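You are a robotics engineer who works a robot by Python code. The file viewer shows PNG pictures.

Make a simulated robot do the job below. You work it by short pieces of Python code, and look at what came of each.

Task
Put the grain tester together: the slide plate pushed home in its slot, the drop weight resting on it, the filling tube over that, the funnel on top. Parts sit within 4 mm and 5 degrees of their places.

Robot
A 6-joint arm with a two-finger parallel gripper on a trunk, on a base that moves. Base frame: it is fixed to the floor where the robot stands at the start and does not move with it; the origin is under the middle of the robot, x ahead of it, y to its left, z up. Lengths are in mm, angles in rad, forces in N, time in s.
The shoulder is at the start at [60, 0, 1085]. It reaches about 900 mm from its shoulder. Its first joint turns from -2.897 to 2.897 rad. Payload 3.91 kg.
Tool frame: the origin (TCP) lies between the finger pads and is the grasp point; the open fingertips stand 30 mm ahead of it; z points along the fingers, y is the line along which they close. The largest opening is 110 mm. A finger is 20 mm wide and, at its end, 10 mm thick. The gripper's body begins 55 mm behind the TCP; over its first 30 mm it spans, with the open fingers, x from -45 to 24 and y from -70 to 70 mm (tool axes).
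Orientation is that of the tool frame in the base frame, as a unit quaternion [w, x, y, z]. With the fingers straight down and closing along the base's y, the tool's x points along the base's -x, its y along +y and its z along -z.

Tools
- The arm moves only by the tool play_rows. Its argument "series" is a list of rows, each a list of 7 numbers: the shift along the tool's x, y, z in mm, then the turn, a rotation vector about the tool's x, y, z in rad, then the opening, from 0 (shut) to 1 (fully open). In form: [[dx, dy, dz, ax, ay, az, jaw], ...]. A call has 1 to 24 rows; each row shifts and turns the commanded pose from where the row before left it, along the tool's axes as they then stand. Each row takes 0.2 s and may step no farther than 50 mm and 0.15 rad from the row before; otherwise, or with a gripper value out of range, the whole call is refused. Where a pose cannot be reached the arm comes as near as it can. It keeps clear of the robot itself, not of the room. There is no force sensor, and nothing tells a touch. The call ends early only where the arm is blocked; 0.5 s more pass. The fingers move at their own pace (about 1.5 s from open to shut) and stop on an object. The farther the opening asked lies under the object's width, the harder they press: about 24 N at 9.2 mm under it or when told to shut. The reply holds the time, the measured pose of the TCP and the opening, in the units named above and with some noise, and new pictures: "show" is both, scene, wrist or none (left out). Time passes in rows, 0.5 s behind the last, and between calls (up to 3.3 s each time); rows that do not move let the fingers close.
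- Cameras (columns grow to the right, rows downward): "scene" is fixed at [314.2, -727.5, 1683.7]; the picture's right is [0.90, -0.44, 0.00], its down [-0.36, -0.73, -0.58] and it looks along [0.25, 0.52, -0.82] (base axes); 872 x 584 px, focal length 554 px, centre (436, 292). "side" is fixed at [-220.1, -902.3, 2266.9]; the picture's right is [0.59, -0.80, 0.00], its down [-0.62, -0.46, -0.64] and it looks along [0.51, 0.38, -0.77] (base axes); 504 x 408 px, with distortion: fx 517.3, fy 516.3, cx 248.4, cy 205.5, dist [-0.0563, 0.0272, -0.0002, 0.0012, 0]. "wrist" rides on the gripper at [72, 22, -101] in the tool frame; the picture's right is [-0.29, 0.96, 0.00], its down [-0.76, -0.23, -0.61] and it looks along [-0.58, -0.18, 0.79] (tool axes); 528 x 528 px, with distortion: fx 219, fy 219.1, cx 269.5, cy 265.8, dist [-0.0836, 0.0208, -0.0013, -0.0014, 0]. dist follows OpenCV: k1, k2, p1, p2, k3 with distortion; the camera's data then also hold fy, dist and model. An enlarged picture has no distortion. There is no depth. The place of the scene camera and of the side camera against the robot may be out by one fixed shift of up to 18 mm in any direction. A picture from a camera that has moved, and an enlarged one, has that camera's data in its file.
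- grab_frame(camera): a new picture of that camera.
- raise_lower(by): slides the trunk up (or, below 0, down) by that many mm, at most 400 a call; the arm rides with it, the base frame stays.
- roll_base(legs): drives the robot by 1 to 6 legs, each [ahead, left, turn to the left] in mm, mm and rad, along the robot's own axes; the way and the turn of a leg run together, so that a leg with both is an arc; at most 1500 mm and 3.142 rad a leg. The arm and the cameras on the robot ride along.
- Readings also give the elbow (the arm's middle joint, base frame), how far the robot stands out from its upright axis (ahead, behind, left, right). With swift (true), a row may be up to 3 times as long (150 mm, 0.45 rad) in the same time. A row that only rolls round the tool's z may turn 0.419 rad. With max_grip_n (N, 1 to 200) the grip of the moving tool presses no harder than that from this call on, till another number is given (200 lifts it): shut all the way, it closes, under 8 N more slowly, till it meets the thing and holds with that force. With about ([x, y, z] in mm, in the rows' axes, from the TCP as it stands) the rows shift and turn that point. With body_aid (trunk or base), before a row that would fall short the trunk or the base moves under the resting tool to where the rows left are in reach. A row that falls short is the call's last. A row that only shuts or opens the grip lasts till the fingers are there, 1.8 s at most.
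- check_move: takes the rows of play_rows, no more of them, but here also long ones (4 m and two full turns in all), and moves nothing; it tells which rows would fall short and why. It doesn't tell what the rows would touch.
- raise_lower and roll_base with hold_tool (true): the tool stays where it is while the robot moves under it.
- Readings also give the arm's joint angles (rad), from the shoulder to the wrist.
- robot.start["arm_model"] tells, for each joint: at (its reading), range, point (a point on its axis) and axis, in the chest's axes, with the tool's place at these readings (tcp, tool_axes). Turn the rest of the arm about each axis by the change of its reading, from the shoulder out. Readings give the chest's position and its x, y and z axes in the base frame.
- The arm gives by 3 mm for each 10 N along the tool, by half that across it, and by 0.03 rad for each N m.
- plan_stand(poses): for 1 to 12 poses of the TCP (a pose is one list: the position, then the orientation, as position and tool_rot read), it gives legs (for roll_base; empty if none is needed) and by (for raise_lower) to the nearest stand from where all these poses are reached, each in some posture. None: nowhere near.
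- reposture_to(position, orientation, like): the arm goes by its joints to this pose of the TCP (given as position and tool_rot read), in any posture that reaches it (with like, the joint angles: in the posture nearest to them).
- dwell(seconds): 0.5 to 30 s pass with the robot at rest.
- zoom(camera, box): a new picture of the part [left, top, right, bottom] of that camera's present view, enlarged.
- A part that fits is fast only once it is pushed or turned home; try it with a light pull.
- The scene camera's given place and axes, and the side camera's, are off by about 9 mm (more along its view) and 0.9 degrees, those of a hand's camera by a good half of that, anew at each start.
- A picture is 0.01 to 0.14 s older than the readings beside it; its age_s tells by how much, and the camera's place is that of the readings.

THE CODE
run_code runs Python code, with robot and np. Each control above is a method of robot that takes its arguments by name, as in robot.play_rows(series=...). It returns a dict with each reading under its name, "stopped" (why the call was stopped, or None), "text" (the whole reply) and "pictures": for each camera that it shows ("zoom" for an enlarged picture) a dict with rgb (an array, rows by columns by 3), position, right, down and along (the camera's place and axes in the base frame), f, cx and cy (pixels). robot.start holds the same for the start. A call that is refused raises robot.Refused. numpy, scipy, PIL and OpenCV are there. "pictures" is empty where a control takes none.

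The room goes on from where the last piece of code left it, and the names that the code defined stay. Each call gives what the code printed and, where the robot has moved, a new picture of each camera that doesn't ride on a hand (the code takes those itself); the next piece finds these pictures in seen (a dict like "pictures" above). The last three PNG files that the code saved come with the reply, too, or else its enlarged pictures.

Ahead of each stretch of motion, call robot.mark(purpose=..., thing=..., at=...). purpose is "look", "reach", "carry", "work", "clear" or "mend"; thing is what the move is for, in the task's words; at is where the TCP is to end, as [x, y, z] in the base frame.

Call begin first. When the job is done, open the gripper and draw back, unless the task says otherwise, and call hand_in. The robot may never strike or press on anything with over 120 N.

Request:
begin()

```text
The code runs in /workdir/runs/start0.
time_s: 0.0
position: [202.8, -342.5, 1141.7]
tool_rot: [0.0, 0.0, 1.0, 0.0]
grip_width: 109.8
joint angles: [1.175, 0.215, 0.0, 1.569, 0.0, 1.358, -1.175]
elbow: [80.3, -45.3, 1444.7]
trunk travel left (down, up): [-525.0, 65.0]
robot x, y, heading: [0.4, -1.6, 0.002]
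stands out: [296.0, 296.0, 296.0, 412.0]
chest position: [-0.3, -0.1, 1084.5]
chest axes: [[1.0, 0.0, 0.0], [0.0, 1.0, 0.0002], [0.0, -0.0002, 1.0]]
at 0 s; pictures: scene, side
```

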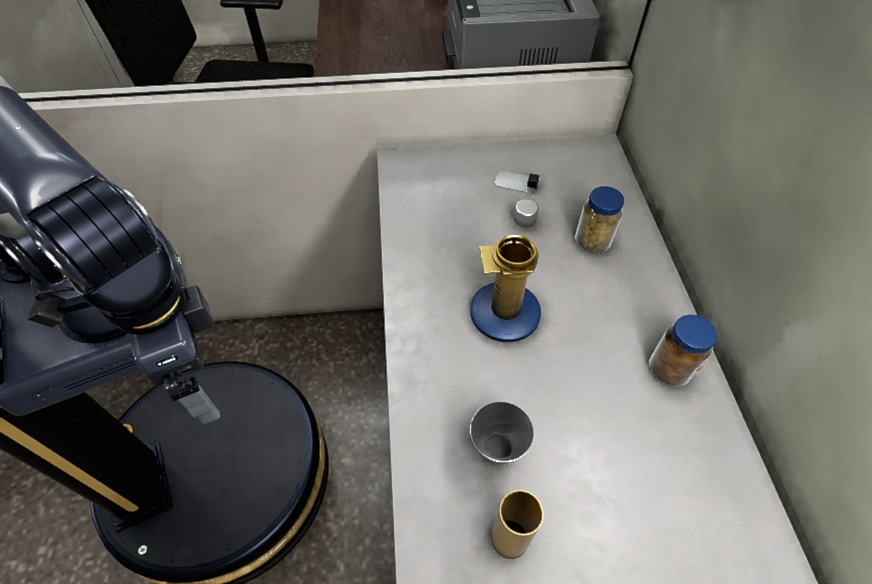

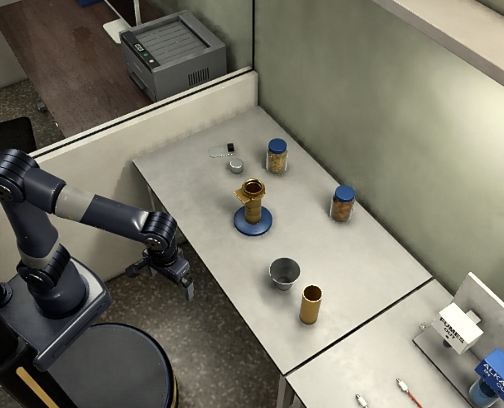

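```python
import json
from PIL import Image
print({k:(v if k not in('pictures',) else None) for k,v in robot.start.items()})
for k,p in robot.start['pictures'].items():
    print(k,{a:b for a,b in p.items() if a!='rgb'})
Z={}
def zoom(cam,box,name=None):
    r=robot.zoom(camera=cam,box=box)
    p=r['pictures']['zoom']
    if name:
        Z[name]=p
        Image.fromarray(p['rgb']).save(name+'.png')
    print(name,p['rgb'].shape,{a:b for a,b in p.items() if a!='rgb'})
    return p
zoom('scene',[455,220,575,350],'s_base')
zoom('scene',[475,155,565,235],'s_plate')
zoom('scene',[440,390,570,570],'s_fun')
```

```text
{'stopped': None, 'text': 'time_s: 0.0\nposition: [202.8, -342.5, 1141.7]\ntool_rot: [0.0, 0.0, 1.0, 0.0]\ngrip_width: 109.8\njoint angles: [1.175, 0.215, 0.0, 1.569, 0.0, 1.358, -1.175]\nelbow: [80.3, -45.3, 1444.7]\ntrunk travel left (down, up): [-525.0, 65.0]\nrobot x, y, heading: [0.4, -1.6, 0.002]\nstands out: [296.0, 296.0, 296.0, 412.0]\nchest position: [-0.3, -0.1, 1084.5]\nchest axes: [[1.0, 0.0, 0.0], [0.0, 1.0, 0.0002], [0.0, -0.0002, 1.0]]', 'time_s': 0.0, 'position': [202.8, -342.5, 1141.7], 'tool_rot': [0.0, 0.0, 1.0, 0.0], 'grip_width': 109.8, 'joint angles': [1.175, 0.215, 0.0, 1.569, 0.0, 1.358, -1.175], 'elbow': [80.3, -45.3, 1444.7], 'trunk travel left (down, up)': [-525.0, 65.0], 'robot x, y, heading': [0.4, -1.6, 0.002], 'stands out': [296.0, 296.0, 296.0, 412.0], 'chest position': [-0.3, -0.1, 1084.5], 'chest axes': [[1.0, 0.0, 0.0], [0.0, 1.0, 0.0002], [0.0, -0.0002, 1.0]], 'pictures': None, 'arm_model': {'at': [1.17548, 0.21485, 0.0, 1.56888, 0.0, 1.35804, -1.17548], 'range': [[-2.86234, 2.86234], [-1.46608, 2.05949], [0.0, 0.0], [0.03491, 2.6529], [-2.86234, 2.86234], [-2.00713, 2.00713], [-3.00197, 3.00197]], 'point': [[60.0, 0.2, -165.5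], [60.0, 0.2, 0.2], [69.0, -21.3, 106.9], [78.6, -44.3, 362.2], [116.7, -135.4, 310.2], [202.7, -341.5, 262.0], [202.7, -341.6, 192.0]], 'axis': [[0.0, -0.0002, -1.0], [0.9229, 0.3851, -0.0001], [0.0, 0.0, 0.0], [0.9229, 0.3851, -0.0001], [0.3764, -0.9021, -0.2111], [0.9229, 0.3852, -0.0002], [-0.0001, -0.0002, -1.0]], 'slides': [False, False, False, False, False, False, False], 'tcp': [202.7, -341.6, 57.0], 'tool_axes': [[-1.0, 0.0, 0.0001], [0.0, 1.0, -0.0002], [-0.0001, -0.0002, -1.0]]}}
scene {'position': array([ 314.2, -727.5, 1683.7]), 'right': array([ 0.8998, -0.4363,  0.    ]), 'down': array([-0.3563, -0.7349, -0.577 ]), 'along': array([ 0.2517,  0.5192, -0.8168]), 'f': 554.4, 'cx': 436.0, 'cy': 292.0, 'age_s': 0.025}
wrist {'position': array([ 131.8, -321.3, 1242.1]), 'right': array([2.902e-01, 9.570e-01, 3.000e-04]), 'down': array([ 0.7594, -0.2304,  0.6084]), 'along': array([ 0.5823, -0.1763, -0.7936]), 'f': 219.0, 'cx': 269.5, 'cy': 265.8, 'fy': 219.1, 'dist': array([-0.0836,  0.0208, -0.0013, -0.0014,  0.    ]), 'model': 'radial', 'age_s': 0.056}
side {'position': array([-220.1, -902.3, 2266.9]), 'right': array([ 0.5936, -0.8048,  0.    ]), 'down': array([-0.6204, -0.4576, -0.637 ]), 'along': array([ 0.5126,  0.3781, -0.7709]), 'f': 517.3, 'cx': 248.4, 'cy': 205.5, 'fy': 516.3, 'dist': array([-0.0563,  0.0272, -0.0002,  0.0012,  0.    ]), 'model': 'radial', 'age_s': 0.045}
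s_base (584, 872, 3) {'position': array([ 314.2, -727.5, 1683.7]), 'right': array([ 0.8998, -0.4363,  0.    ]), 'down': array([-0.3563, -0.7349, -0.577 ]), 'along': array([ 0.2517,  0.5192, -0.8168]), 'f': 2490.6, 'cx': 81.1, 'cy': 323.4, 'age_s': 0.025}
s_plate (584, 872, 3) {'position': array([ 314.2, -727.5, 1683.7]), 'right': array([ 0.8998, -0.4363,  0.    ]), 'down': array([-0.3563, -0.7349, -0.577 ]), 'along': array([ 0.2517,  0.5192, -0.8168]), 'f': 4047.2, 'cx': -177.2, 'cy': 1000.1, 'age_s': 0.025}
s_fun (584, 872, 3) {'position': array([ 314.2, -727.5, 1683.7]), 'right': array([ 0.8998, -0.4363,  0.    ]), 'down': array([-0.3563, -0.7349, -0.577 ]), 'along': array([ 0.2517,  0.5192, -0.8168]), 'f': 1798.8, 'cx': 212.1, 'cy': -318.0, 'age_s': 0.025}
at 0 s; pictures: s_base.png, s_plate.png, s_fun.png
```

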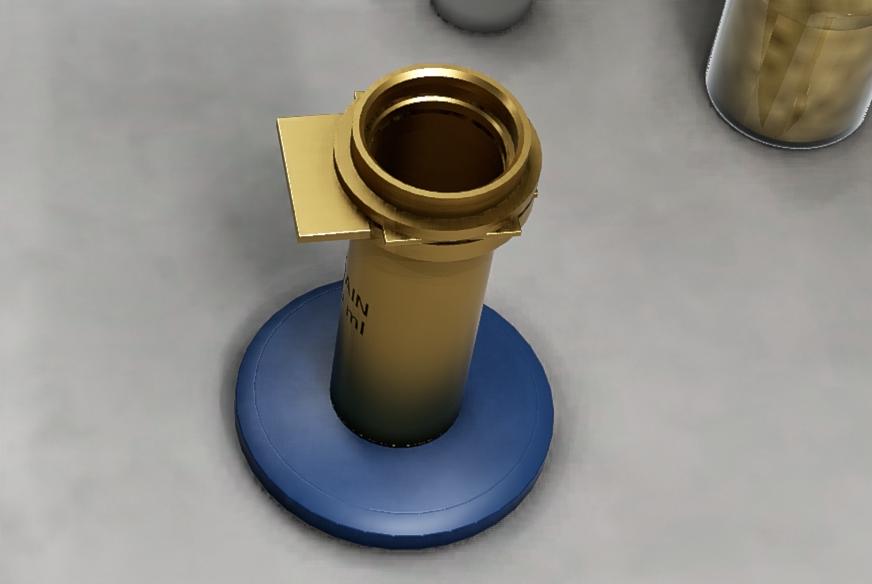

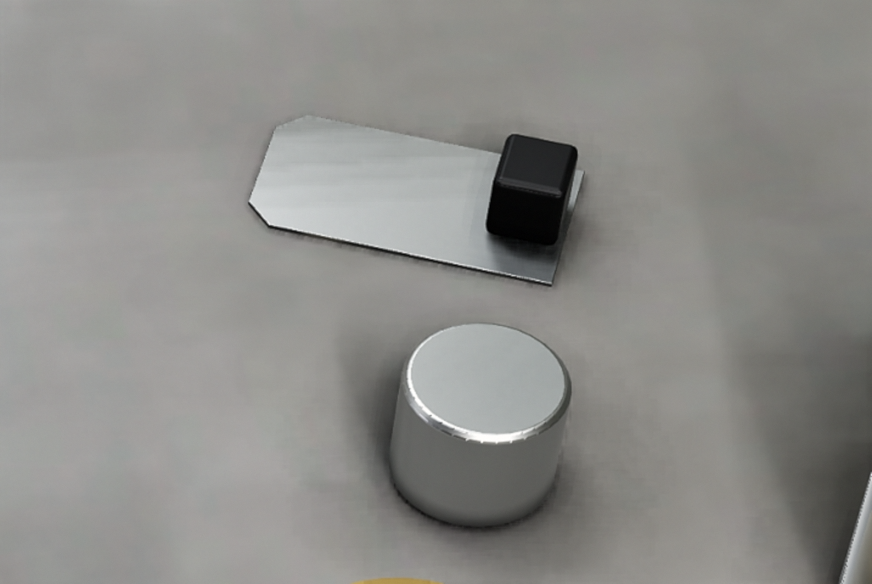

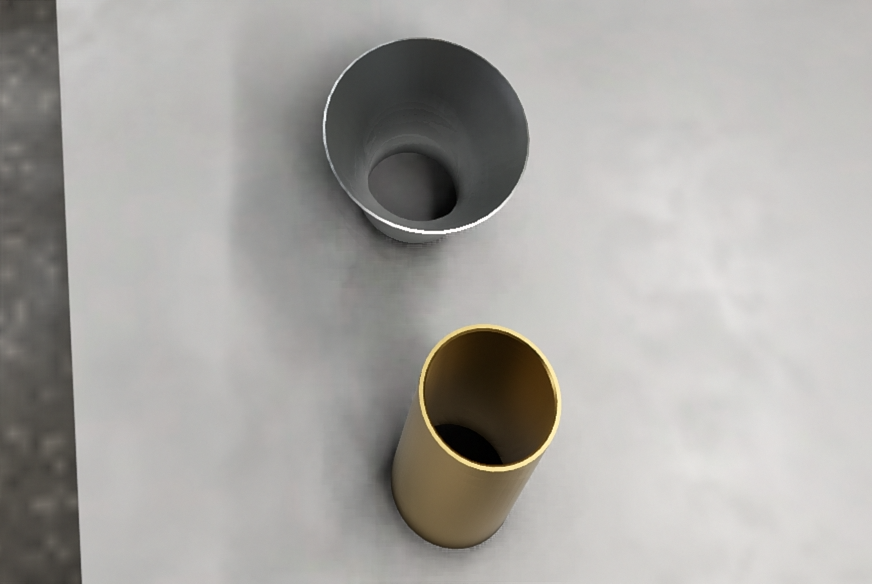

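```python
zoom('side',[220,170,290,240],'d_base')
zoom('side',[200,135,260,180],'d_plate')
zoom('side',[255,250,345,330],'d_fun')
```

```text
d_base (408, 504, 3) {'position': array([-220.1, -902.3, 2266.9]), 'right': array([ 0.5936, -0.8048,  0.    ]), 'down': array([-0.6204, -0.4576, -0.637 ]), 'along': array([ 0.5126,  0.3781, -0.7709]), 'f': 3011.2, 'cx': 213.5, 'cy': 206.9, 'age_s': 0.045}
d_plate (408, 504, 3) {'position': array([-220.1, -902.3, 2266.9]), 'right': array([ 0.5936, -0.8048,  0.    ]), 'down': array([-0.6204, -0.4576, -0.637 ]), 'along': array([ 0.5126,  0.3781, -0.7709]), 'f': 4333.0, 'cx': 406.4, 'cy': 607.1, 'age_s': 0.045}
d_fun (408, 504, 3) {'position': array([-220.1, -902.3, 2266.9]), 'right': array([ 0.5936, -0.8048,  0.    ]), 'down': array([-0.6204, -0.4576, -0.637 ]), 'along': array([ 0.5126,  0.3781, -0.7709]), 'f': 2617.4, 'cx': -10.1, 'cy': -225.9, 'age_s': 0.045}
at 0 s; pictures: d_base.png, d_plate.png, d_fun.png
```

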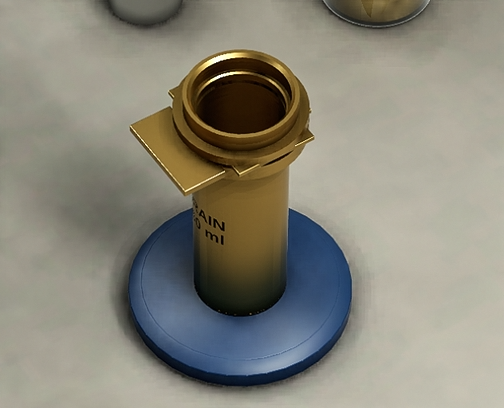

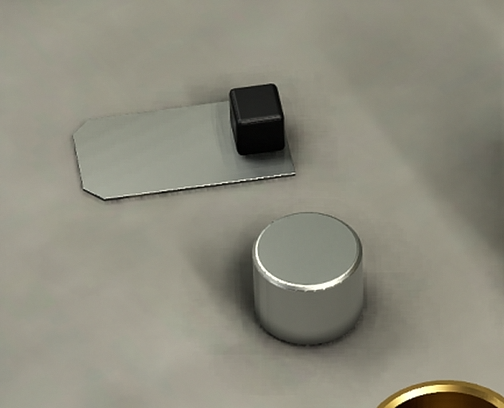

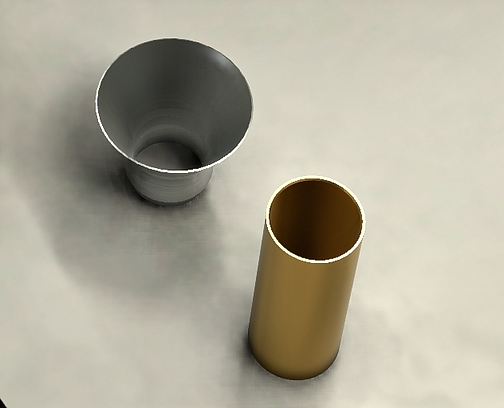

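```python
zoom('scene',[472,226,547,284],'s_top')
zoom('side',[229,173,273,209],'d_top')
r=robot.grab_frame(camera='wrist'); Image.fromarray(r['pictures']['wrist']['rgb']).resize((1056,1056),Image.LANCZOS).save('w0.png')
```

```text
s_top (584, 872, 3) {'position': array([ 314.2, -727.5, 1683.7]), 'right': array([ 0.8998, -0.4363,  0.    ]), 'down': array([-0.3563, -0.7349, -0.577 ]), 'along': array([ 0.2517,  0.5192, -0.8168]), 'f': 5582.3, 'cx': -304.1, 'cy': 664.6, 'age_s': 0.025}
d_top (408, 504, 3) {'position': array([-220.1, -902.3, 2266.9]), 'right': array([ 0.5936, -0.8048,  0.    ]), 'down': array([-0.6204, -0.4576, -0.637 ]), 'along': array([ 0.5126,  0.3781, -0.7709]), 'f': 5855.8, 'cx': 222.7, 'cy': 368.7, 'age_s': 0.045}
at 0 s; pictures: s_top.png, d_top.png, w0.png
```

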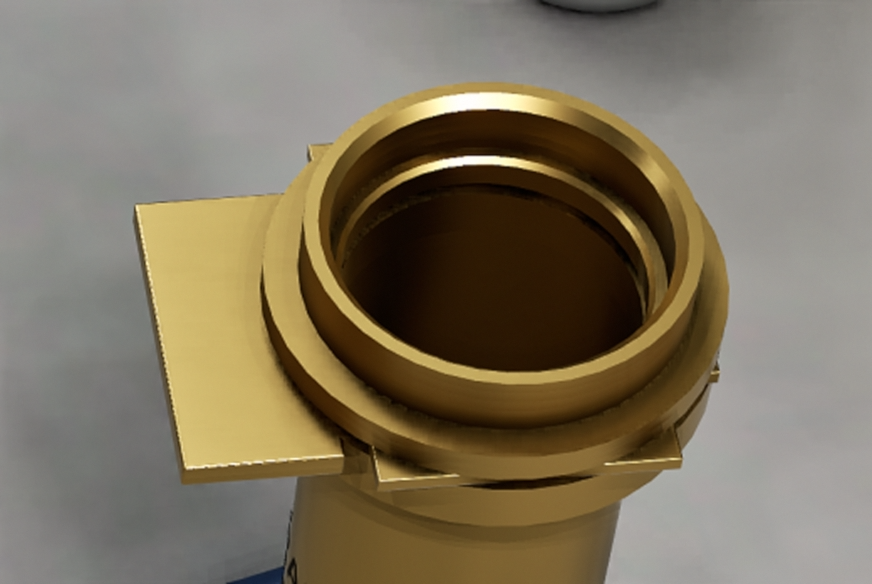

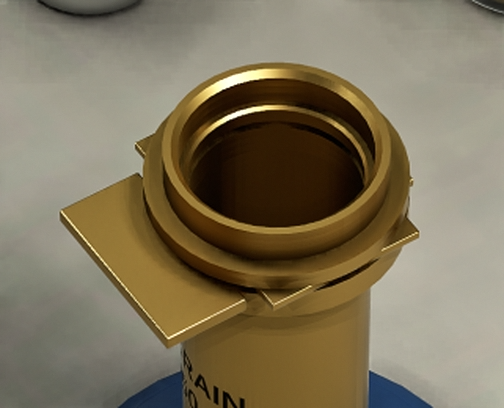

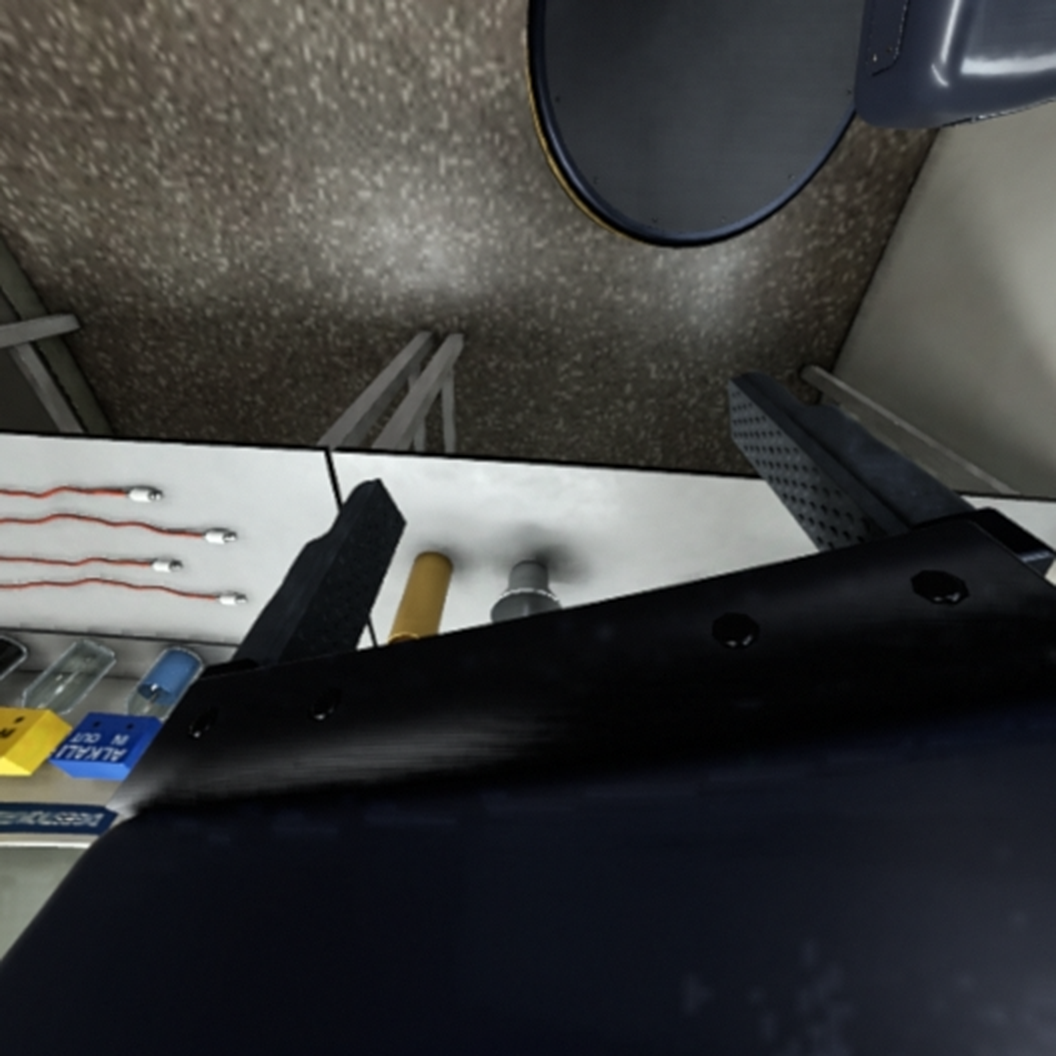

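```python
import cv2
from scipy.spatial.transform import Rotation as Rot
from scipy.optimize import least_squares
np.set_printoptions(precision=2,suppress=True,linewidth=150)
def camR(p): return np.array([p['right'],p['down'],p['along']],float)
def ray(p,uv):
    fy=p.get('fy',p['f'])
    if 'dist' in p and p['dist'] is not None:
        K=np.array([[p['f'],0,p['cx']],[0,fy,p['cy']],[0,0,1]])
        x,y=cv2.undistortPointsIter(np.array([[uv]],float),K,np.array(p['dist'],float),None,None,(3,100,1e-9))[0,0]
    else:
        x=(uv[0]-p['cx'])/p['f'];y=(uv[1]-p['cy'])/fy
    d=camR(p).T@np.array([x,y,1.]);return np.array(p['position'],float),d/np.linalg.norm(d)
def proj(p,X):
    X=np.atleast_2d(np.array(X,float));c=(X-p['position'])@camR(p).T
    x=c[:,0]/c[:,2];y=c[:,1]/c[:,2]
    if 'dist' in p and p['dist'] is not None:
        k1,k2,p1,p2,k3=p['dist'];r2=x*x+y*y;s=1+k1*r2+k2*r2*r2+k3*r2**3
        x,y=x*s+2*p1*x*y+p2*(r2+2*x*x),y*s+p1*(r2+2*y*y)+2*p2*x*y
    return np.stack([x*p['f']+p['cx'],y*p.get('fy',p['f'])+p['cy']],1)
def tri(*obs):
    A=np.zeros((3,3));b=np.zeros(3);rs=[ray(p,uv) for p,uv in obs]
    for o,d in rs:
        M=np.eye(3)-np.outer(d,d);A+=M;b+=M@o
    X=np.linalg.solve(A,b)
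    return X,np.array([np.linalg.norm(np.cross(X-o,d)) for o,d in rs])
def onz(p,uv,z):
    o,d=ray(p,uv);return o+d*(z-o[2])/d[2]
for n,a,b in [('A',(136,206),(61,211)),('B',(184,470),(168,337)),('C',(342,457),(245,301)),('rail1',(379,481),(273,303)),('rail2',(681,459),(418,233)),('railfar',(309,147),(136,142)),('ringc',(502,234),(276,148))]:
    print(n,*tri((Z['s_top'],a),(Z['d_top'],b)))
for n,a,b in [('p1',(552,284),(295,174)),('p2',(269,226),(105,199)),('p3',(249,203),(83,188)),('p4',(276,127),(73,134)),('p5',(308,115),(88,119)),('knobtop',(538,160),(256,100)),('wtop',(487,378),(307,248))]:
    print(n,*tri((Z['s_plate'],a),(Z['d_plate'],b)))
for n,a,b in [('fun',(426,135),(174,104)),('tube',(490,397),(315,219))]:
    print(n,*tri((Z['s_fun'],a),(Z['d_fun'],b)))
```

```text
A [ 653.19 -203.37  965.32] [14.02 14.02]
B [ 626.8  -263.78  977.49] [13.5 13.5]
C [ 650.76 -273.1   977.6 ] [13.13 13.13]
rail1 [ 651.2  -282.92  982.97] [13.33 13.33]
rail2 [ 695.7  -301.71  985.12] [13.15 13.15]
railfar [ 685.56 -206.11  967.53] [14.44 14.44]
ringc [ 693.28 -251.66  989.06] [13.93 13.93]
p1 [950.17  28.46 760.15] [18.95 18.95]
p2 [878.03  88.16 765.07] [19.36 19.36]
p3 [880.01 103.89 761.24] [19.64 19.64]
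p4 [909.64 135.75 755.95] [19.69 19.69]
p5 [924.13 138.49 753.23] [19.75 19.75]
knobtop [967.54  66.91 774.28] [19.14 19.14]
wtop [875.71 -38.02 811.78] [18.1 18.1]
fun [ 523.17 -499.23  936.77] [8.8 8.8]
tube [ 477.51 -617.09  993.2 ] [5.11 5.11]
at 0 s; pictures: none, as the robot has not moved
```

```python
zoom('scene',[130,330,260,440],'s_grip0')
zoom('side',[125,235,215,310],'d_grip0')
zoom('scene',[60,340,360,584],'s_rb0')
```

```text
s_grip0 (584, 872, 3) {'position': array([ 314.2, -727.5, 1683.7]), 'right': array([ 0.9 , -0.44,  0.  ]), 'down': array([-0.36, -0.73, -0.58]), 'along': array([ 0.25,  0.52, -0.82]), 'f': 2943.4, 'cx': 1715.5, 'cy': -201.7, 'age_s': 0.025}
d_grip0 (408, 504, 3) {'position': array([-220.1, -902.3, 2266.9]), 'right': array([ 0.59, -0.8 ,  0.  ]), 'down': array([-0.62, -0.46, -0.64]), 'along': array([ 0.51,  0.38, -0.77]), 'f': 2789.7, 'cx': 676.8, 'cy': -159.7, 'age_s': 0.045}
s_rb0 (584, 872, 3) {'position': array([ 314.2, -727.5, 1683.7]), 'right': array([ 0.9 , -0.44,  0.  ]), 'down': array([-0.36, -0.73, -0.58]), 'along': array([ 0.25,  0.52, -0.82]), 'f': 1327.0, 'cx': 976.9, 'cy': -114.9, 'age_s': 0.025}
at 0 s; pictures: s_grip0.png, d_grip0.png, s_rb0.png
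```

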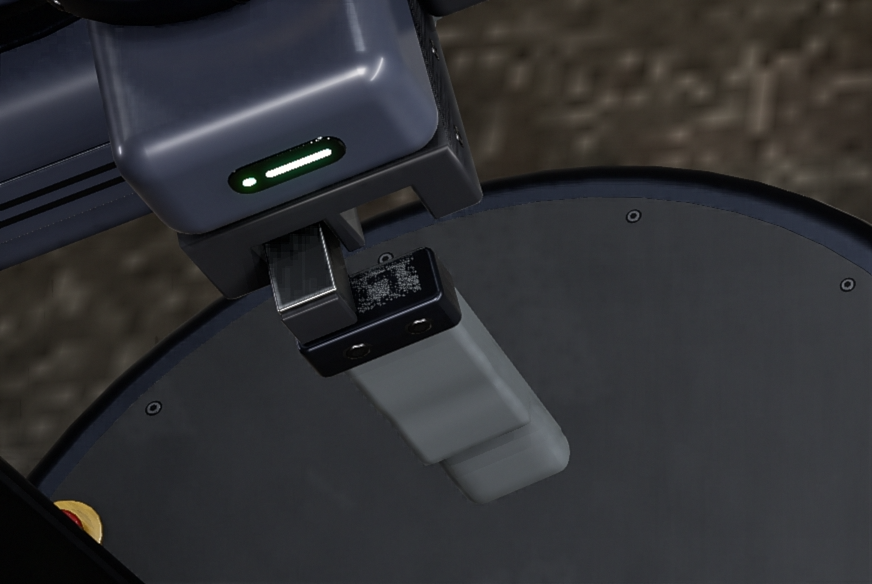

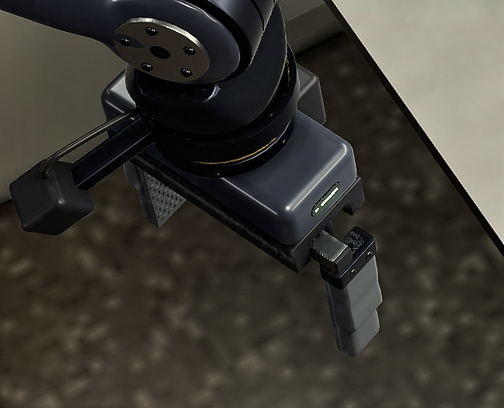

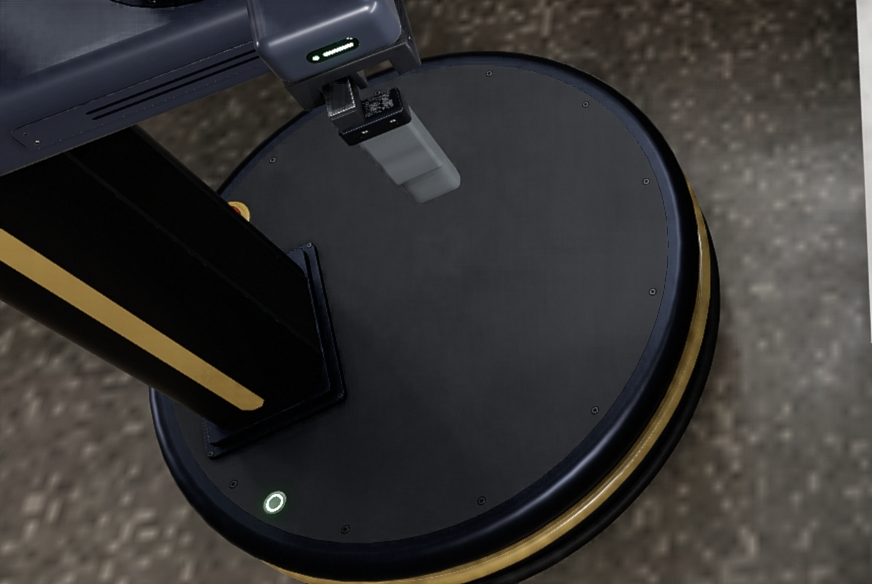

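```python
zoom('side',[60,312,180,408],'d_rb0')
zoom('side',[115,60,275,190],'d_corner')
zoom('scene',[360,40,660,200],'s_corner')
```

```text
d_rb0 (408, 504, 3) {'position': array([-220.1, -902.3, 2266.9]), 'right': array([ 0.59, -0.8 ,  0.  ]), 'down': array([-0.62, -0.46, -0.64]), 'along': array([ 0.51,  0.38, -0.77]), 'f': 2122.5, 'cx': 785.6, 'cy': -438.4, 'age_s': 0.045}
d_corner (408, 504, 3) {'position': array([-220.1, -902.3, 2266.9]), 'right': array([ 0.59, -0.8 ,  0.  ]), 'down': array([-0.62, -0.46, -0.64]), 'along': array([ 0.51,  0.38, -0.77]), 'f': 1607.5, 'cx': 419.6, 'cy': 456.5, 'age_s': 0.045}
s_corner (584, 872, 3) {'position': array([ 314.2, -727.5, 1683.7]), 'right': array([ 0.9 , -0.44,  0.  ]), 'down': array([-0.36, -0.73, -0.58]), 'along': array([ 0.25,  0.52, -0.82]), 'f': 1611.5, 'cx': 220.9, 'cy': 791.9, 'age_s': 0.025}
at 0 s; pictures: d_rb0.png, d_corner.png, s_corner.png
```

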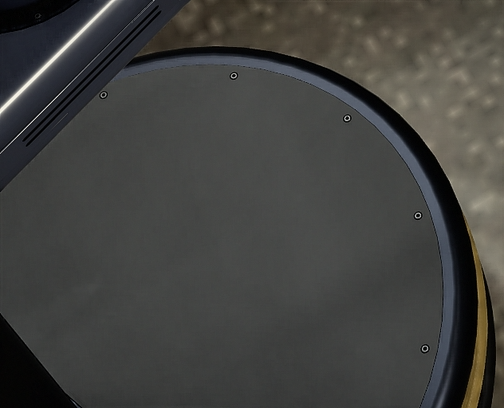

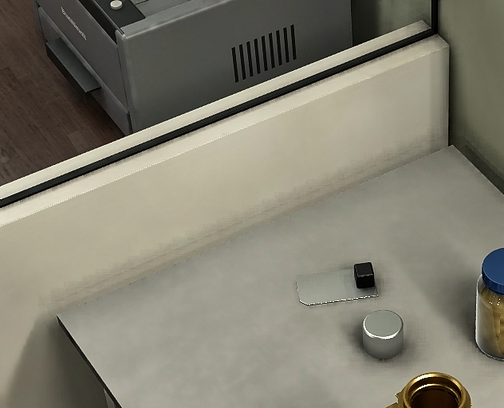

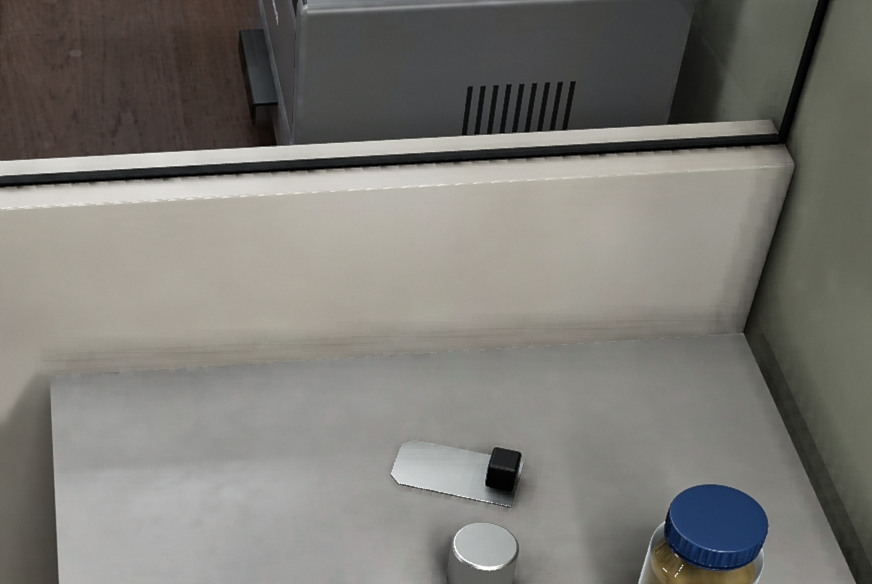

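```python
ss=[(489,73),(585,104),(646,181),(652,292),(595,410),(481,500),(345,529),(233,484),(272,160)]
ds=[(103,95),(233.5,75.5),(347,118),(418,215.5),(425,349)]
for z in (200,250,300):
    print(z)
    for u in ss:
        X=onz(Z['s_rb0'],u,z);print(' s',X,np.hypot(*X[:2]).round(1),np.degrees(np.arctan2(X[1],X[0])).round(1))
    for u in ds:
        X=onz(Z['d_rb0'],u,z);print(' d',X,np.hypot(*X[:2]).round(1),np.degrees(np.arctan2(X[1],X[0])).round(1))
P0=np.array([202.8,-342.5,1141.7])
tips=[P0+[x,-y,-30] for x in(-10,10) for y in (55,65)]
print(proj(Z['s_grip0'],tips),proj(Z['d_grip0'],tips))
print(tri((Z['s_grip0'],(249,182)),(Z['d_grip0'],(316,210))))
```

```text
200
 s [100.22 222.92 200.  ] 244.4 65.8
 s [195.74 129.59 200.  ] 234.8 33.5
 s [232.4    0.84 200.  ] 232.4 0.2
 s [ 197.95 -129.26  200.  ] 236.4 -33.1
 s [ 103.8 -224.8  200. ] 247.6 -65.2
 s [ -27.46 -259.86  200.  ] 261.3 -96.0
 s [-158.81 -226.48  200.  ] 276.6 -125.0
 s [-255.37 -132.33  200.  ] 287.6 -152.6
 s [-161.31  221.23  200.  ] 273.8 126.1
 d [147.97 256.44 200.  ] 296.1 60.0
 d [244.57 162.61 200.  ] 293.7 33.6
 d [280.83  33.1  200.  ] 282.8 6.7
 d [247.2  -97.66 200.  ] 265.8 -21.6
 d [ 152.55 -194.18  200.  ] 246.9 -51.8
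250
 s [107.43 190.89 250.  ] 219.0 60.6
 s [199.74 100.7  250.  ] 223.7 26.8
 s [235.16 -23.7  250.  ] 236.4 -5.8
 s [ 201.87 -149.42  250.  ] 251.2 -36.5
 s [ 110.89 -241.74  250.  ] 266.0 -65.4
 s [ -15.94 -275.62  250.  ] 276.1 -93.3
 s [-142.87 -243.36  250.  ] 282.2 -120.4
 s [-236.17 -152.39  250.  ] 281.1 -147.2
 s [-145.28  189.25  250.  ] 238.6 127.5
 d [139.06 228.41 250.  ] 267.4 58.7
 d [233.33 136.85 250.  ] 270.5 30.4
 d [268.71  10.47 250.  ] 268.9 2.2
 d [ 235.9  -117.13  250.  ] 263.4 -26.4
 d [ 143.54 -211.31  250.  ] 255.5 -55.8
300
 s [114.64 158.86 300.  ] 195.9 54.2
 s [203.73  71.82 300.  ] 216.0 19.4
 s [237.92 -48.25 300.  ] 242.8 -11.5
 s [ 205.79 -169.58  300.  ] 266.7 -39.5
 s [ 117.98 -258.68  300.  ] 284.3 -65.5
 s [  -4.43 -291.38  300.  ] 291.4 -90.9
 s [-126.93 -260.25  300.  ] 289.6 -116.0
 s [-216.98 -172.45  300.  ] 277.2 -141.5
 s [-129.26  157.28  300.  ] 203.6 129.4
 d [130.16 200.38 300.  ] 238.9 57.0
 d [222.09 111.09 300.  ] 248.3 26.6
 d [256.59 -12.16 300.  ] 256.9 -2.7
 d [ 224.59 -136.59  300.  ] 262.9 -31.3
 d [ 134.52 -228.44  300.  ] 265.1 -59.5
[[489.64 431.44]
 [500.38 472.78]
 [586.11 392.03]
 [597.59 432.69]] [[329.1  376.86]
 [345.49 388.34]
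 [357.24 346.08]
 [373.59 357.38]]
(array([ 196.98, -408.38, 1250.38]), array([6.62, 6.62]))
at 0 s; pictures: none, as the robot has not moved
```

```python
class BA:
    def __init__(s):
        s.v={};s.prior={};s.res=[]
    def var(s,n,x0,sig=None,mu=None):
        s.v[n]=np.atleast_1d(np.array(x0,float)).copy()
        if sig is not None: s.prior[n]=(np.array(s.v[n] if mu is None else mu,float).copy(),sig)
    def add(s,n,f):
        s.res=[r for r in s.res if r[0]!=n];s.res.append((n,f))
    def unpack(s,x):
        d={};i=0
        for n,v in s.v.items(): d[n]=x[i:i+len(v)];i+=len(v)
        return d
    def fun(s,x):
        d=s.unpack(x)
        return np.concatenate([np.ravel(f(d)) for n,f in s.res]+[(d[n]-m)/sg for n,(m,sg) in s.prior.items()])
    def solve(s,show=True,loss='soft_l1'):
        x0=np.concatenate(list(s.v.values()))
        r=least_squares(s.fun,x0,loss=loss,f_scale=2.0,x_scale='jac',max_nfev=60)
        s.v={k:v.copy() for k,v in s.unpack(r.x).items()}
        try: C=np.linalg.inv(r.jac.T@r.jac); s.sd=s.unpack(np.sqrt(np.abs(np.diag(C))))
        except Exception as e: s.sd={k:v*0-1 for k,v in s.v.items()}
        if show:
            for n in s.v: print(n,s.v[n],'+-',s.sd[n])
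            print({n:round(float(np.sqrt(np.mean(np.square(f(s.v))))),1) for n,f in s.res})
Rw_tool=None
def cam(d,kind,p):
    q=dict(p)
    R=camR(p)
    # errors in the camera's own axes (mm, degrees)
    q['position']=np.array(p['position'])+R.T@d[kind+'_p']+(d['shared'] if kind!='w' else 0)
    R2=Rot.from_rotvec(np.radians(d[kind+'_r'])).as_matrix()@R
    q['right'],q['down'],q['along']=R2
    return q
B=BA()
for k in 'sd':
    B.var(k+'_p',[0,0,0],np.array([5,5,8]));B.var(k+'_r',[0,0,0],0.6)
B.var('shared',[0,0,0],8.)
B.var('w_p',[0,0,0],np.array([3,3,4.5]));B.var('w_r',[0,0,0],0.35)
def pobs(name,kind,p,uvs,fX,sig):
    uvs=np.array(uvs,float)
    B.add(name,lambda d:(proj(cam(d,kind,p),fX(d))-uvs)/sig)
B.var('screw',[258,265,0],np.array([30,60,.5]))
def screws(angs):
    a=np.radians(np.array(angs,float))
    return lambda d:np.stack([d['screw'][0]*np.cos(a+np.radians(d['screw'][2])),d['screw'][0]*np.sin(a+np.radians(d['screw'][2])),d['screw'][1]+0*a],1)
pobs('scr_s','s',Z['s_rb0'],ss,screws([60,30,0,-30,-60,-90,-120,-150,120]),1.0)
pobs('scr_d','d',Z['d_rb0'],ds,screws([60,30,0,-30,-60]),1.0)
B.var('zt',[800.])
# level points
def level(name,zf,s_p,s_uv,d_p,d_uv,sig=(1.5,1.5)):
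    B.var(name,tri((s_p,s_uv),(d_p,d_uv))[0][:2])
    f=lambda d:np.r_[d[name],zf(d)]
    pobs(name+'_s','s',s_p,s_uv,f,sig[0]);pobs(name+'_d','d',d_p,d_uv,f,sig[1])
level('tc1',lambda d:d['zt'],Z['s_corner'],(51,375),Z['d_corner'],(57,315))
level('tc2',lambda d:d['zt'],Z['s_corner'],(744,333),Z['d_corner'],(452,146))
for n,a,b in [('p1',(552,284),(295,174)),('p2',(269,226),(105,199)),('p3',(249,203),(83,188)),('p4',(276,127),(73,134)),('p5',(308,115),(88,119))]:
    level(n,lambda d:d['zt']+1.5,Z['s_plate'],a,Z['d_plate'],b,(2,2))
B.var('zsh',[970.])
for n,a,b in [('A',(136,206),(61,211)),('B',(184,470),(168,337))]:
    level(n,lambda d:d['zsh'],Z['s_top'],a,Z['d_top'],b,(2,2))
def free(name,s_p,s_uv,d_p,d_uv,sig=(1.5,1.5)):
    B.var(name,tri((s_p,s_uv),(d_p,d_uv))[0])
    f=lambda d:d[name]
    pobs(name+'_s','s',s_p,s_uv,f,sig[0]);pobs(name+'_d','d',d_p,d_uv,f,sig[1])
for n,a,b in [('rail1',(379,481),(273,303)),('rail2',(681,459),(418,233)),('ringc',(502,234),(276,148))]:
    free(n,Z['s_top'],a,Z['d_top'],b,(3,3))
free('fun',Z['s_fun'],(426,135),Z['d_fun'],(174,104),(2,2))
free('tube',Z['s_fun'],(490,397),Z['d_fun'],(315,219),(2,2))
free('knobtop',Z['s_plate'],(538,160),Z['d_plate'],(256,100),(3,3))
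free('wtop',Z['s_plate'],(487,378),Z['d_plate'],(307,248),(3,3))
free('led0',Z['s_grip0'],(249,182),Z['d_grip0'],(316,210),(1.5,1.5))
pobs('tip_s','s',Z['s_grip0'],(528,484),lambda d:P0+[0,-65,-30],8)
pobs('tip_d','d',Z['d_grip0'],(366,346),lambda d:P0+[0,-65,-30],5)
B.solve()
```

```text
s_p [1.58 2.86 1.25] +- [3.95 3.64 4.89]
s_r [-1.27 -0.28 -0.3 ] +- [0.15 0.14 0.28]
d_p [-2.17  0.23 -2.02] +- [4.09 3.79 6.55]
d_r [ 0.31 -0.05 -0.42] +- [0.15 0.18 0.27]
shared [-3.3  -2.99 -4.05] +- [4.15 4.86 6.36]
w_p [-0. -0. -0.] +- [3.  3.  4.5]
w_r [ 0.  0. -0.] +- [0.35 0.35 0.35]
screw [252.56 253.04   0.23] +- [1.35 7.19 0.27]
zt [763.41] +- [6.75]
tc1 [678.75 344.56] +- [4.76 6.7 ]
tc2 [1256.32  123.84] +- [8.94 8.08]
p1 [949.56  26.02] +- [6.34 6.03]
p2 [881.46  90.07] +- [5.79 6.03]
p3 [881.07 102.81] +- [5.79 6.09]
p4 [907.47 130.62] +- [5.99 6.33]
p5 [920.04 131.11] +- [6.08 6.39]
zsh [939.78] +- [5.32]
A [ 667.03 -188.15] +- [4.13 4.22]
B [ 645.86 -243.31] +- [3.97 3.92]
rail1 [ 672.29 -262.28  943.43] +- [4.78 4.68 6.7 ]
rail2 [ 720.12 -280.79  943.36] +- [5.62 5.07 7.44]
ringc [ 709.56 -236.49  960.79] +- [5.23 5.06 6.83]
fun [ 555.79 -472.85  849.24] +- [4.22 3.73 8.16]
tube [ 503.94 -601.64  911.73] +- [3.64 3.34 6.94]
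knobtop [958.77  55.76 790.19] +- [8.55 8.71 9.99]
wtop [881.73 -33.44 805.58] +- [7.68 7.75 9.69]
led0 [ 195.98 -399.58 1231.81] +- [1.36 2.61 4.23]
{'scr_s': 0.3, 'scr_d': 0.2, 'tc1_s': 0.2, 'tc1_d': 0.3, 'tc2_s': 0.4, 'tc2_d': 0.8, 'p1_s': 0.2, 'p1_d': 0.2, 'p2_s': 0.1, 'p2_d': 0.2, 'p3_s': 0.2, 'p3_d': 0.3, 'p4_s': 0.0, 'p4_d': 0.0, 'p5_s': 0.0, 'p5_d': 0.1, 'A_s': 0.1, 'A_d': 0.2, 'B_s': 0.2, 'B_d': 0.4, 'rail1_s': 0.0, 'rail1_d': 0.1, 'rail2_s': 0.2, 'rail2_d': 0.4, 'ringc_s': 0.1, 'ringc_d': 0.1, 'fun_s': 0.2, 'fun_d': 0.3, 'tube_s': 0.1, 'tube_d': 0.1, 'knobtop_s': 0.0, 'knobtop_d': 0.0, 'wtop_s': 0.1, 'wtop_d': 0.1, 'led0_s': 0.0, 'led0_d': 0.1, 'tip_s': 0.5, 'tip_d': 0.1}
at 0 s; pictures: none, as the robot has not moved
```

```python
def C(kind,p): return cam(B.v,kind,p)
def circ(c,r,z,n=180):
    a=np.linspace(0,2*np.pi,n);return np.stack([c[0]+r*np.cos(a),c[1]+r*np.sin(a),z+0*a],1)
def fitc(obs,z=None,c=None,z0=900):
    def pts(zz): return np.array([onz(p,u,zz)[:2] for p,us in obs for u in us])
    def f(x):
        zz=x[3] if z is None else z; cc=x[:2] if c is None else np.array(c)
        return np.linalg.norm(pts(zz)-cc,axis=1)-x[2]
    zz=z if z is not None else z0
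    P=pts(zz);r=least_squares(f,np.r_[P.mean(0),25,zz])
    x=r.x.copy()
    if c is not None:x[:2]=c
    return x,np.abs(r.fun).max().round(2)
st,dt=C('s',Z['s_top']),C('d',Z['d_top'])
x,e=fitc([(st,[(301,240),(490,82),(703,250),(520,385),(345,320),(660,334),(650,148)]),(dt,[(161,150),(272,63),(392,150),(280,234)])],z0=960);print('socket outer',x,e)
cc=x[:2];zr=x[3]
print('socket chamfer top',fitc([(st,[(316,235),(490,92),(689,250),(520,371)]),(dt,[(170,150),(272,68),(384,150),(280,226)])],z0=960))
print('flange top',fitc([(st,[(262,275),(730,290),(500,455),(340,400)]),(dt,[(143,170),(410,170),(280,277)])],c=cc,z0=950))
print('inner ledge outer edge',fitc([(st,[(485,156),(340,240),(668,280)]),(dt,[(272,105),(186,160),(371,165)])],c=cc,z0=950))
print('inner ledge bore',fitc([(st,[(485,168),(345,252),(657,280)]),(dt,[(272,112),(192,165),(364,170)])],c=cc,z0=950))
sf,df=C('s',Z['s_fun']),C('d',Z['d_fun'])
print('funnel top',fitc([(sf,[(323,125),(420,38),(529,140),(430,234)]),(df,[(95,102),(172,38),(253,106),(175,172)])],z0=850))
print('funnel foot outer',fitc([(sf,[(415,243),(380,231),(445,236)]),(df,[(168,204),(126,175),(140,195),(208,185),(198,196)])],z=B.v['zt'][0]))
print('funnel foot inner',fitc([(sf,[(368,182),(410,152),(457,190),(420,221)]),(df,[(168,141),(134,158),(202,164)])],z0=770))
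print('tube top outer',fitc([(sf,[(419,390),(484,324),(561,403),(496,471)]),(df,[(265,218),(314,176),(366,221),(316,264)])],z0=910))
print('tube top inner',fitc([(sf,[(424,390),(484,329),(556,403),(496,466)]),(df,[(269,218),(314,179),(362,221),(316,260)])],z0=910))
print('tube foot',fitc([(sf,[(392,485),(455,548),(410,527),(495,533)]),(df,[(248,342),(294,379),(262,368),(332,362)])],z=B.v['zt'][0]))
sp,dp=C('s',Z['s_plate']),C('d',Z['d_plate'])
print('weight top flat',fitc([(sp,[(408,375),(485,324),(566,381),(490,433)]),(dp,[(257,247),(307,212),(358,248),(308,285)])],z0=800))
print('weight top outer',fitc([(sp,[(401,385),(572,390),(490,443)]),(dp,[(252,255),(363,255),(308,291)])],z0=800))
print('weight foot',fitc([(sp,[(391,465),(475,527),(420,511),(535,508)]),(dp,[(255,308),(308,345),(362,308),(275,336)])],z=B.v['zt'][0]+1.5))
sb,db=C('s',Z['s_base']),C('d',Z['d_base'])
print('base disc',fitc([(sb,[(235,400),(553,415),(395,536),(290,500),(505,502)]),(db,[(128,283),(353,290),(240,376)])],z0=775))
print('column foot',fitc([(sb,[(330,392),(395,447),(460,405),(350,431)]),(db,[(194,280),(240,316),(286,285)])],z0=775))
v=B.v
for a,b in [('p1','p2'),('p2','p5'),('p3','p4'),('A','B'),('rail1','rail2')]:
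    dd=v[b][:2]-v[a][:2];print(a,b,np.linalg.norm(dd).round(2),np.degrees(np.arctan2(dd[1],dd[0])).round(2))
```

```text
socket outer [ 707.57 -238.     33.76  964.01] 0.65
socket chamfer top (array([ 708.25, -237.71,   31.35,  963.82]), np.float64(0.36))
flange top (array([ 707.57, -238.  ,   39.75,  952.83]), np.float64(0.99))
inner ledge outer edge (array([ 707.57, -238.  ,   28.18,  951.43]), np.float64(2.05))
inner ledge bore (array([ 707.57, -238.  ,   26.34,  950.46]), np.float64(2.24))
funnel top (array([ 556.48, -471.85,   49.75,  848.26]), np.float64(0.32))
funnel foot outer (array([ 560.71, -469.56,   28.76,  763.41]), np.float64(0.62))
funnel foot inner (array([ 560.29, -468.25,   21.3 ,  762.81]), np.float64(3.65))
tube top outer (array([ 504.66, -601.31,   29.2 ,  909.91]), np.float64(0.89))
tube top inner (array([ 504.28, -601.51,   27.  ,  911.09]), np.float64(0.64))
tube foot (array([ 503.94, -601.6 ,   28.76,  763.41]), np.float64(1.09))
weight top flat (array([881.08, -34.16,  23.51, 806.44]), np.float64(0.46))
weight top outer (array([880.34, -34.82,  25.92, 805.97]), np.float64(0.1))
weight foot (array([882.93, -32.28,  25.14, 764.91]), np.float64(0.37))
base disc (array([ 709.37, -236.52,   69.58,  781.3 ]), np.float64(1.33))
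column foot (array([ 710.77, -235.61,   28.6 ,  784.78]), np.float64(0.52))
p1 p2 93.49 136.76
p2 p5 56.33 46.77
p3 p4 38.35 46.5
A B 59.08 -111.0
rail1 rail2 51.28 -21.15
at 0 s; pictures: none, as the robot has not moved
```

```python
zoom('wrist',[190,255,300,335],'w_fun0')
zoom('side',[262,252,306,296],'d_fun2')
zoom('scene',[462,396,542,472],'s_fun2')
```

```text
w_fun0 (528, 528, 3) {'position': array([ 131.8, -321.3, 1242.1]), 'right': array([0.29, 0.96, 0.  ]), 'down': array([ 0.76, -0.23,  0.61]), 'along': array([ 0.58, -0.18, -0.79]), 'f': 1034.3, 'cx': 382.2, 'cy': 123.0, 'age_s': 0.056}
d_fun2 (408, 504, 3) {'position': array([-220.1, -902.3, 2266.9]), 'right': array([ 0.59, -0.8 ,  0.  ]), 'down': array([-0.62, -0.46, -0.64]), 'along': array([ 0.51,  0.38, -0.77]), 'f': 4777.2, 'cx': -77.4, 'cy': -430.7, 'age_s': 0.045}
s_fun2 (584, 872, 3) {'position': array([ 314.2, -727.5, 1683.7]), 'right': array([ 0.9 , -0.44,  0.  ]), 'down': array([-0.36, -0.73, -0.58]), 'along': array([ 0.25,  0.52, -0.82]), 'f': 4260.2, 'cx': -71.2, 'cy': -799.2, 'age_s': 0.025}
at 0 s; pictures: w_fun0.png, d_fun2.png, s_fun2.png
```

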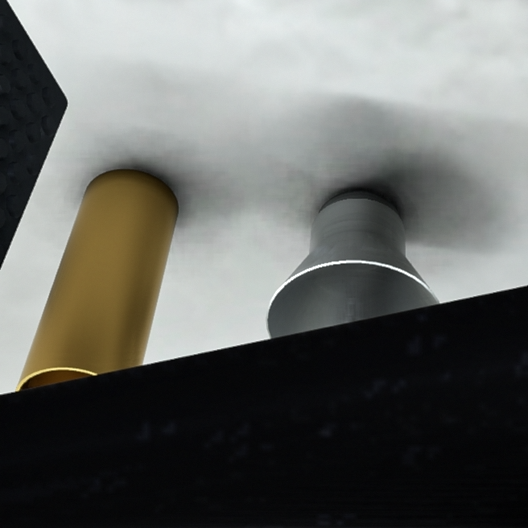

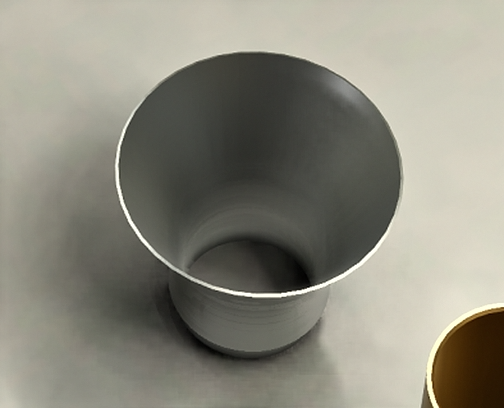

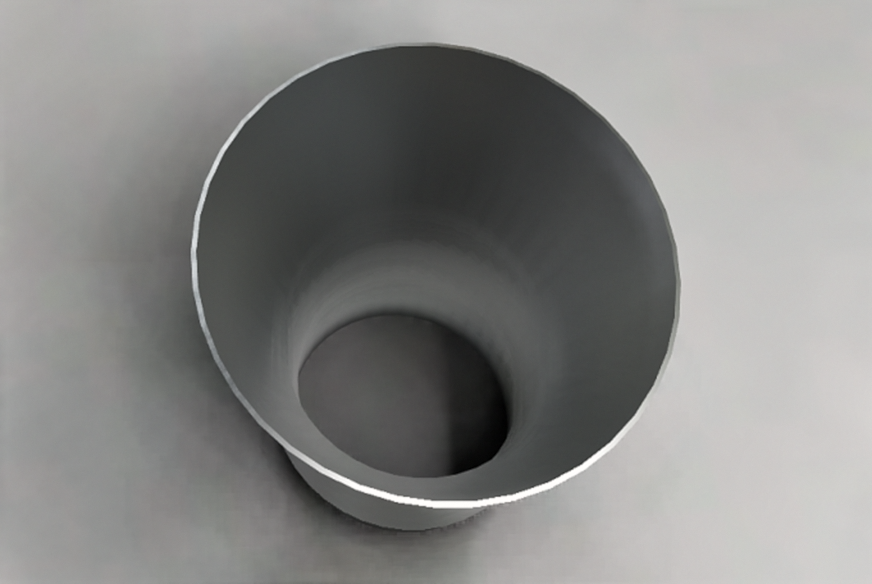

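```python
zoom('scene',[490,160,550,200],'s_plate2')
zoom('side',[205,137,243,167],'d_plate2')
def Rdown(psi):
    p=np.radians(psi);x=np.array([np.cos(p),np.sin(p),0]);z=np.array([0,0,-1.]);return np.stack([x,np.cross(z,x),z],1)
def quat(R):
    q=Rot.from_matrix(R).as_quat();return [q[3],q[0],q[1],q[2]]
def Rq(q): return Rot.from_quat([q[1],q[2],q[3],q[0]]).as_matrix()
poses=[([959,56,795],-43.2),([959,56,900],-43.2),([600,-196,975],159),([881,-33,815],159),([708,-237,1000],159),([504,-601,900],130),([708,-237,1130],140),([557,-471,850],130),([708,-237,1240],140)]
r=robot.plan_stand(poses=[list(map(float,p))+list(map(float,quat(Rdown(s)))) for p,s in poses]);print(r['text'])
```

```text
s_plate2 (584, 872, 3) {'position': array([ 314.2, -727.5, 1683.7]), 'right': array([ 0.9 , -0.44,  0.  ]), 'down': array([-0.36, -0.73, -0.58]), 'along': array([ 0.25,  0.52, -0.82]), 'f': 8057.4, 'cx': -784.8, 'cy': 1919.7, 'age_s': 0.025}
d_plate2 (408, 504, 3) {'position': array([-220.1, -902.3, 2266.9]), 'right': array([ 0.59, -0.8 ,  0.  ]), 'down': array([-0.62, -0.46, -0.64]), 'along': array([ 0.51,  0.38, -0.77]), 'f': 6849.5, 'cx': 575.4, 'cy': 914.4, 'age_s': 0.045}
legs: [[375.0, -75.0, 0.0]]
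by: 0.0
at 0 s; pictures: scene, side, s_plate2.png, d_plate2.png
```

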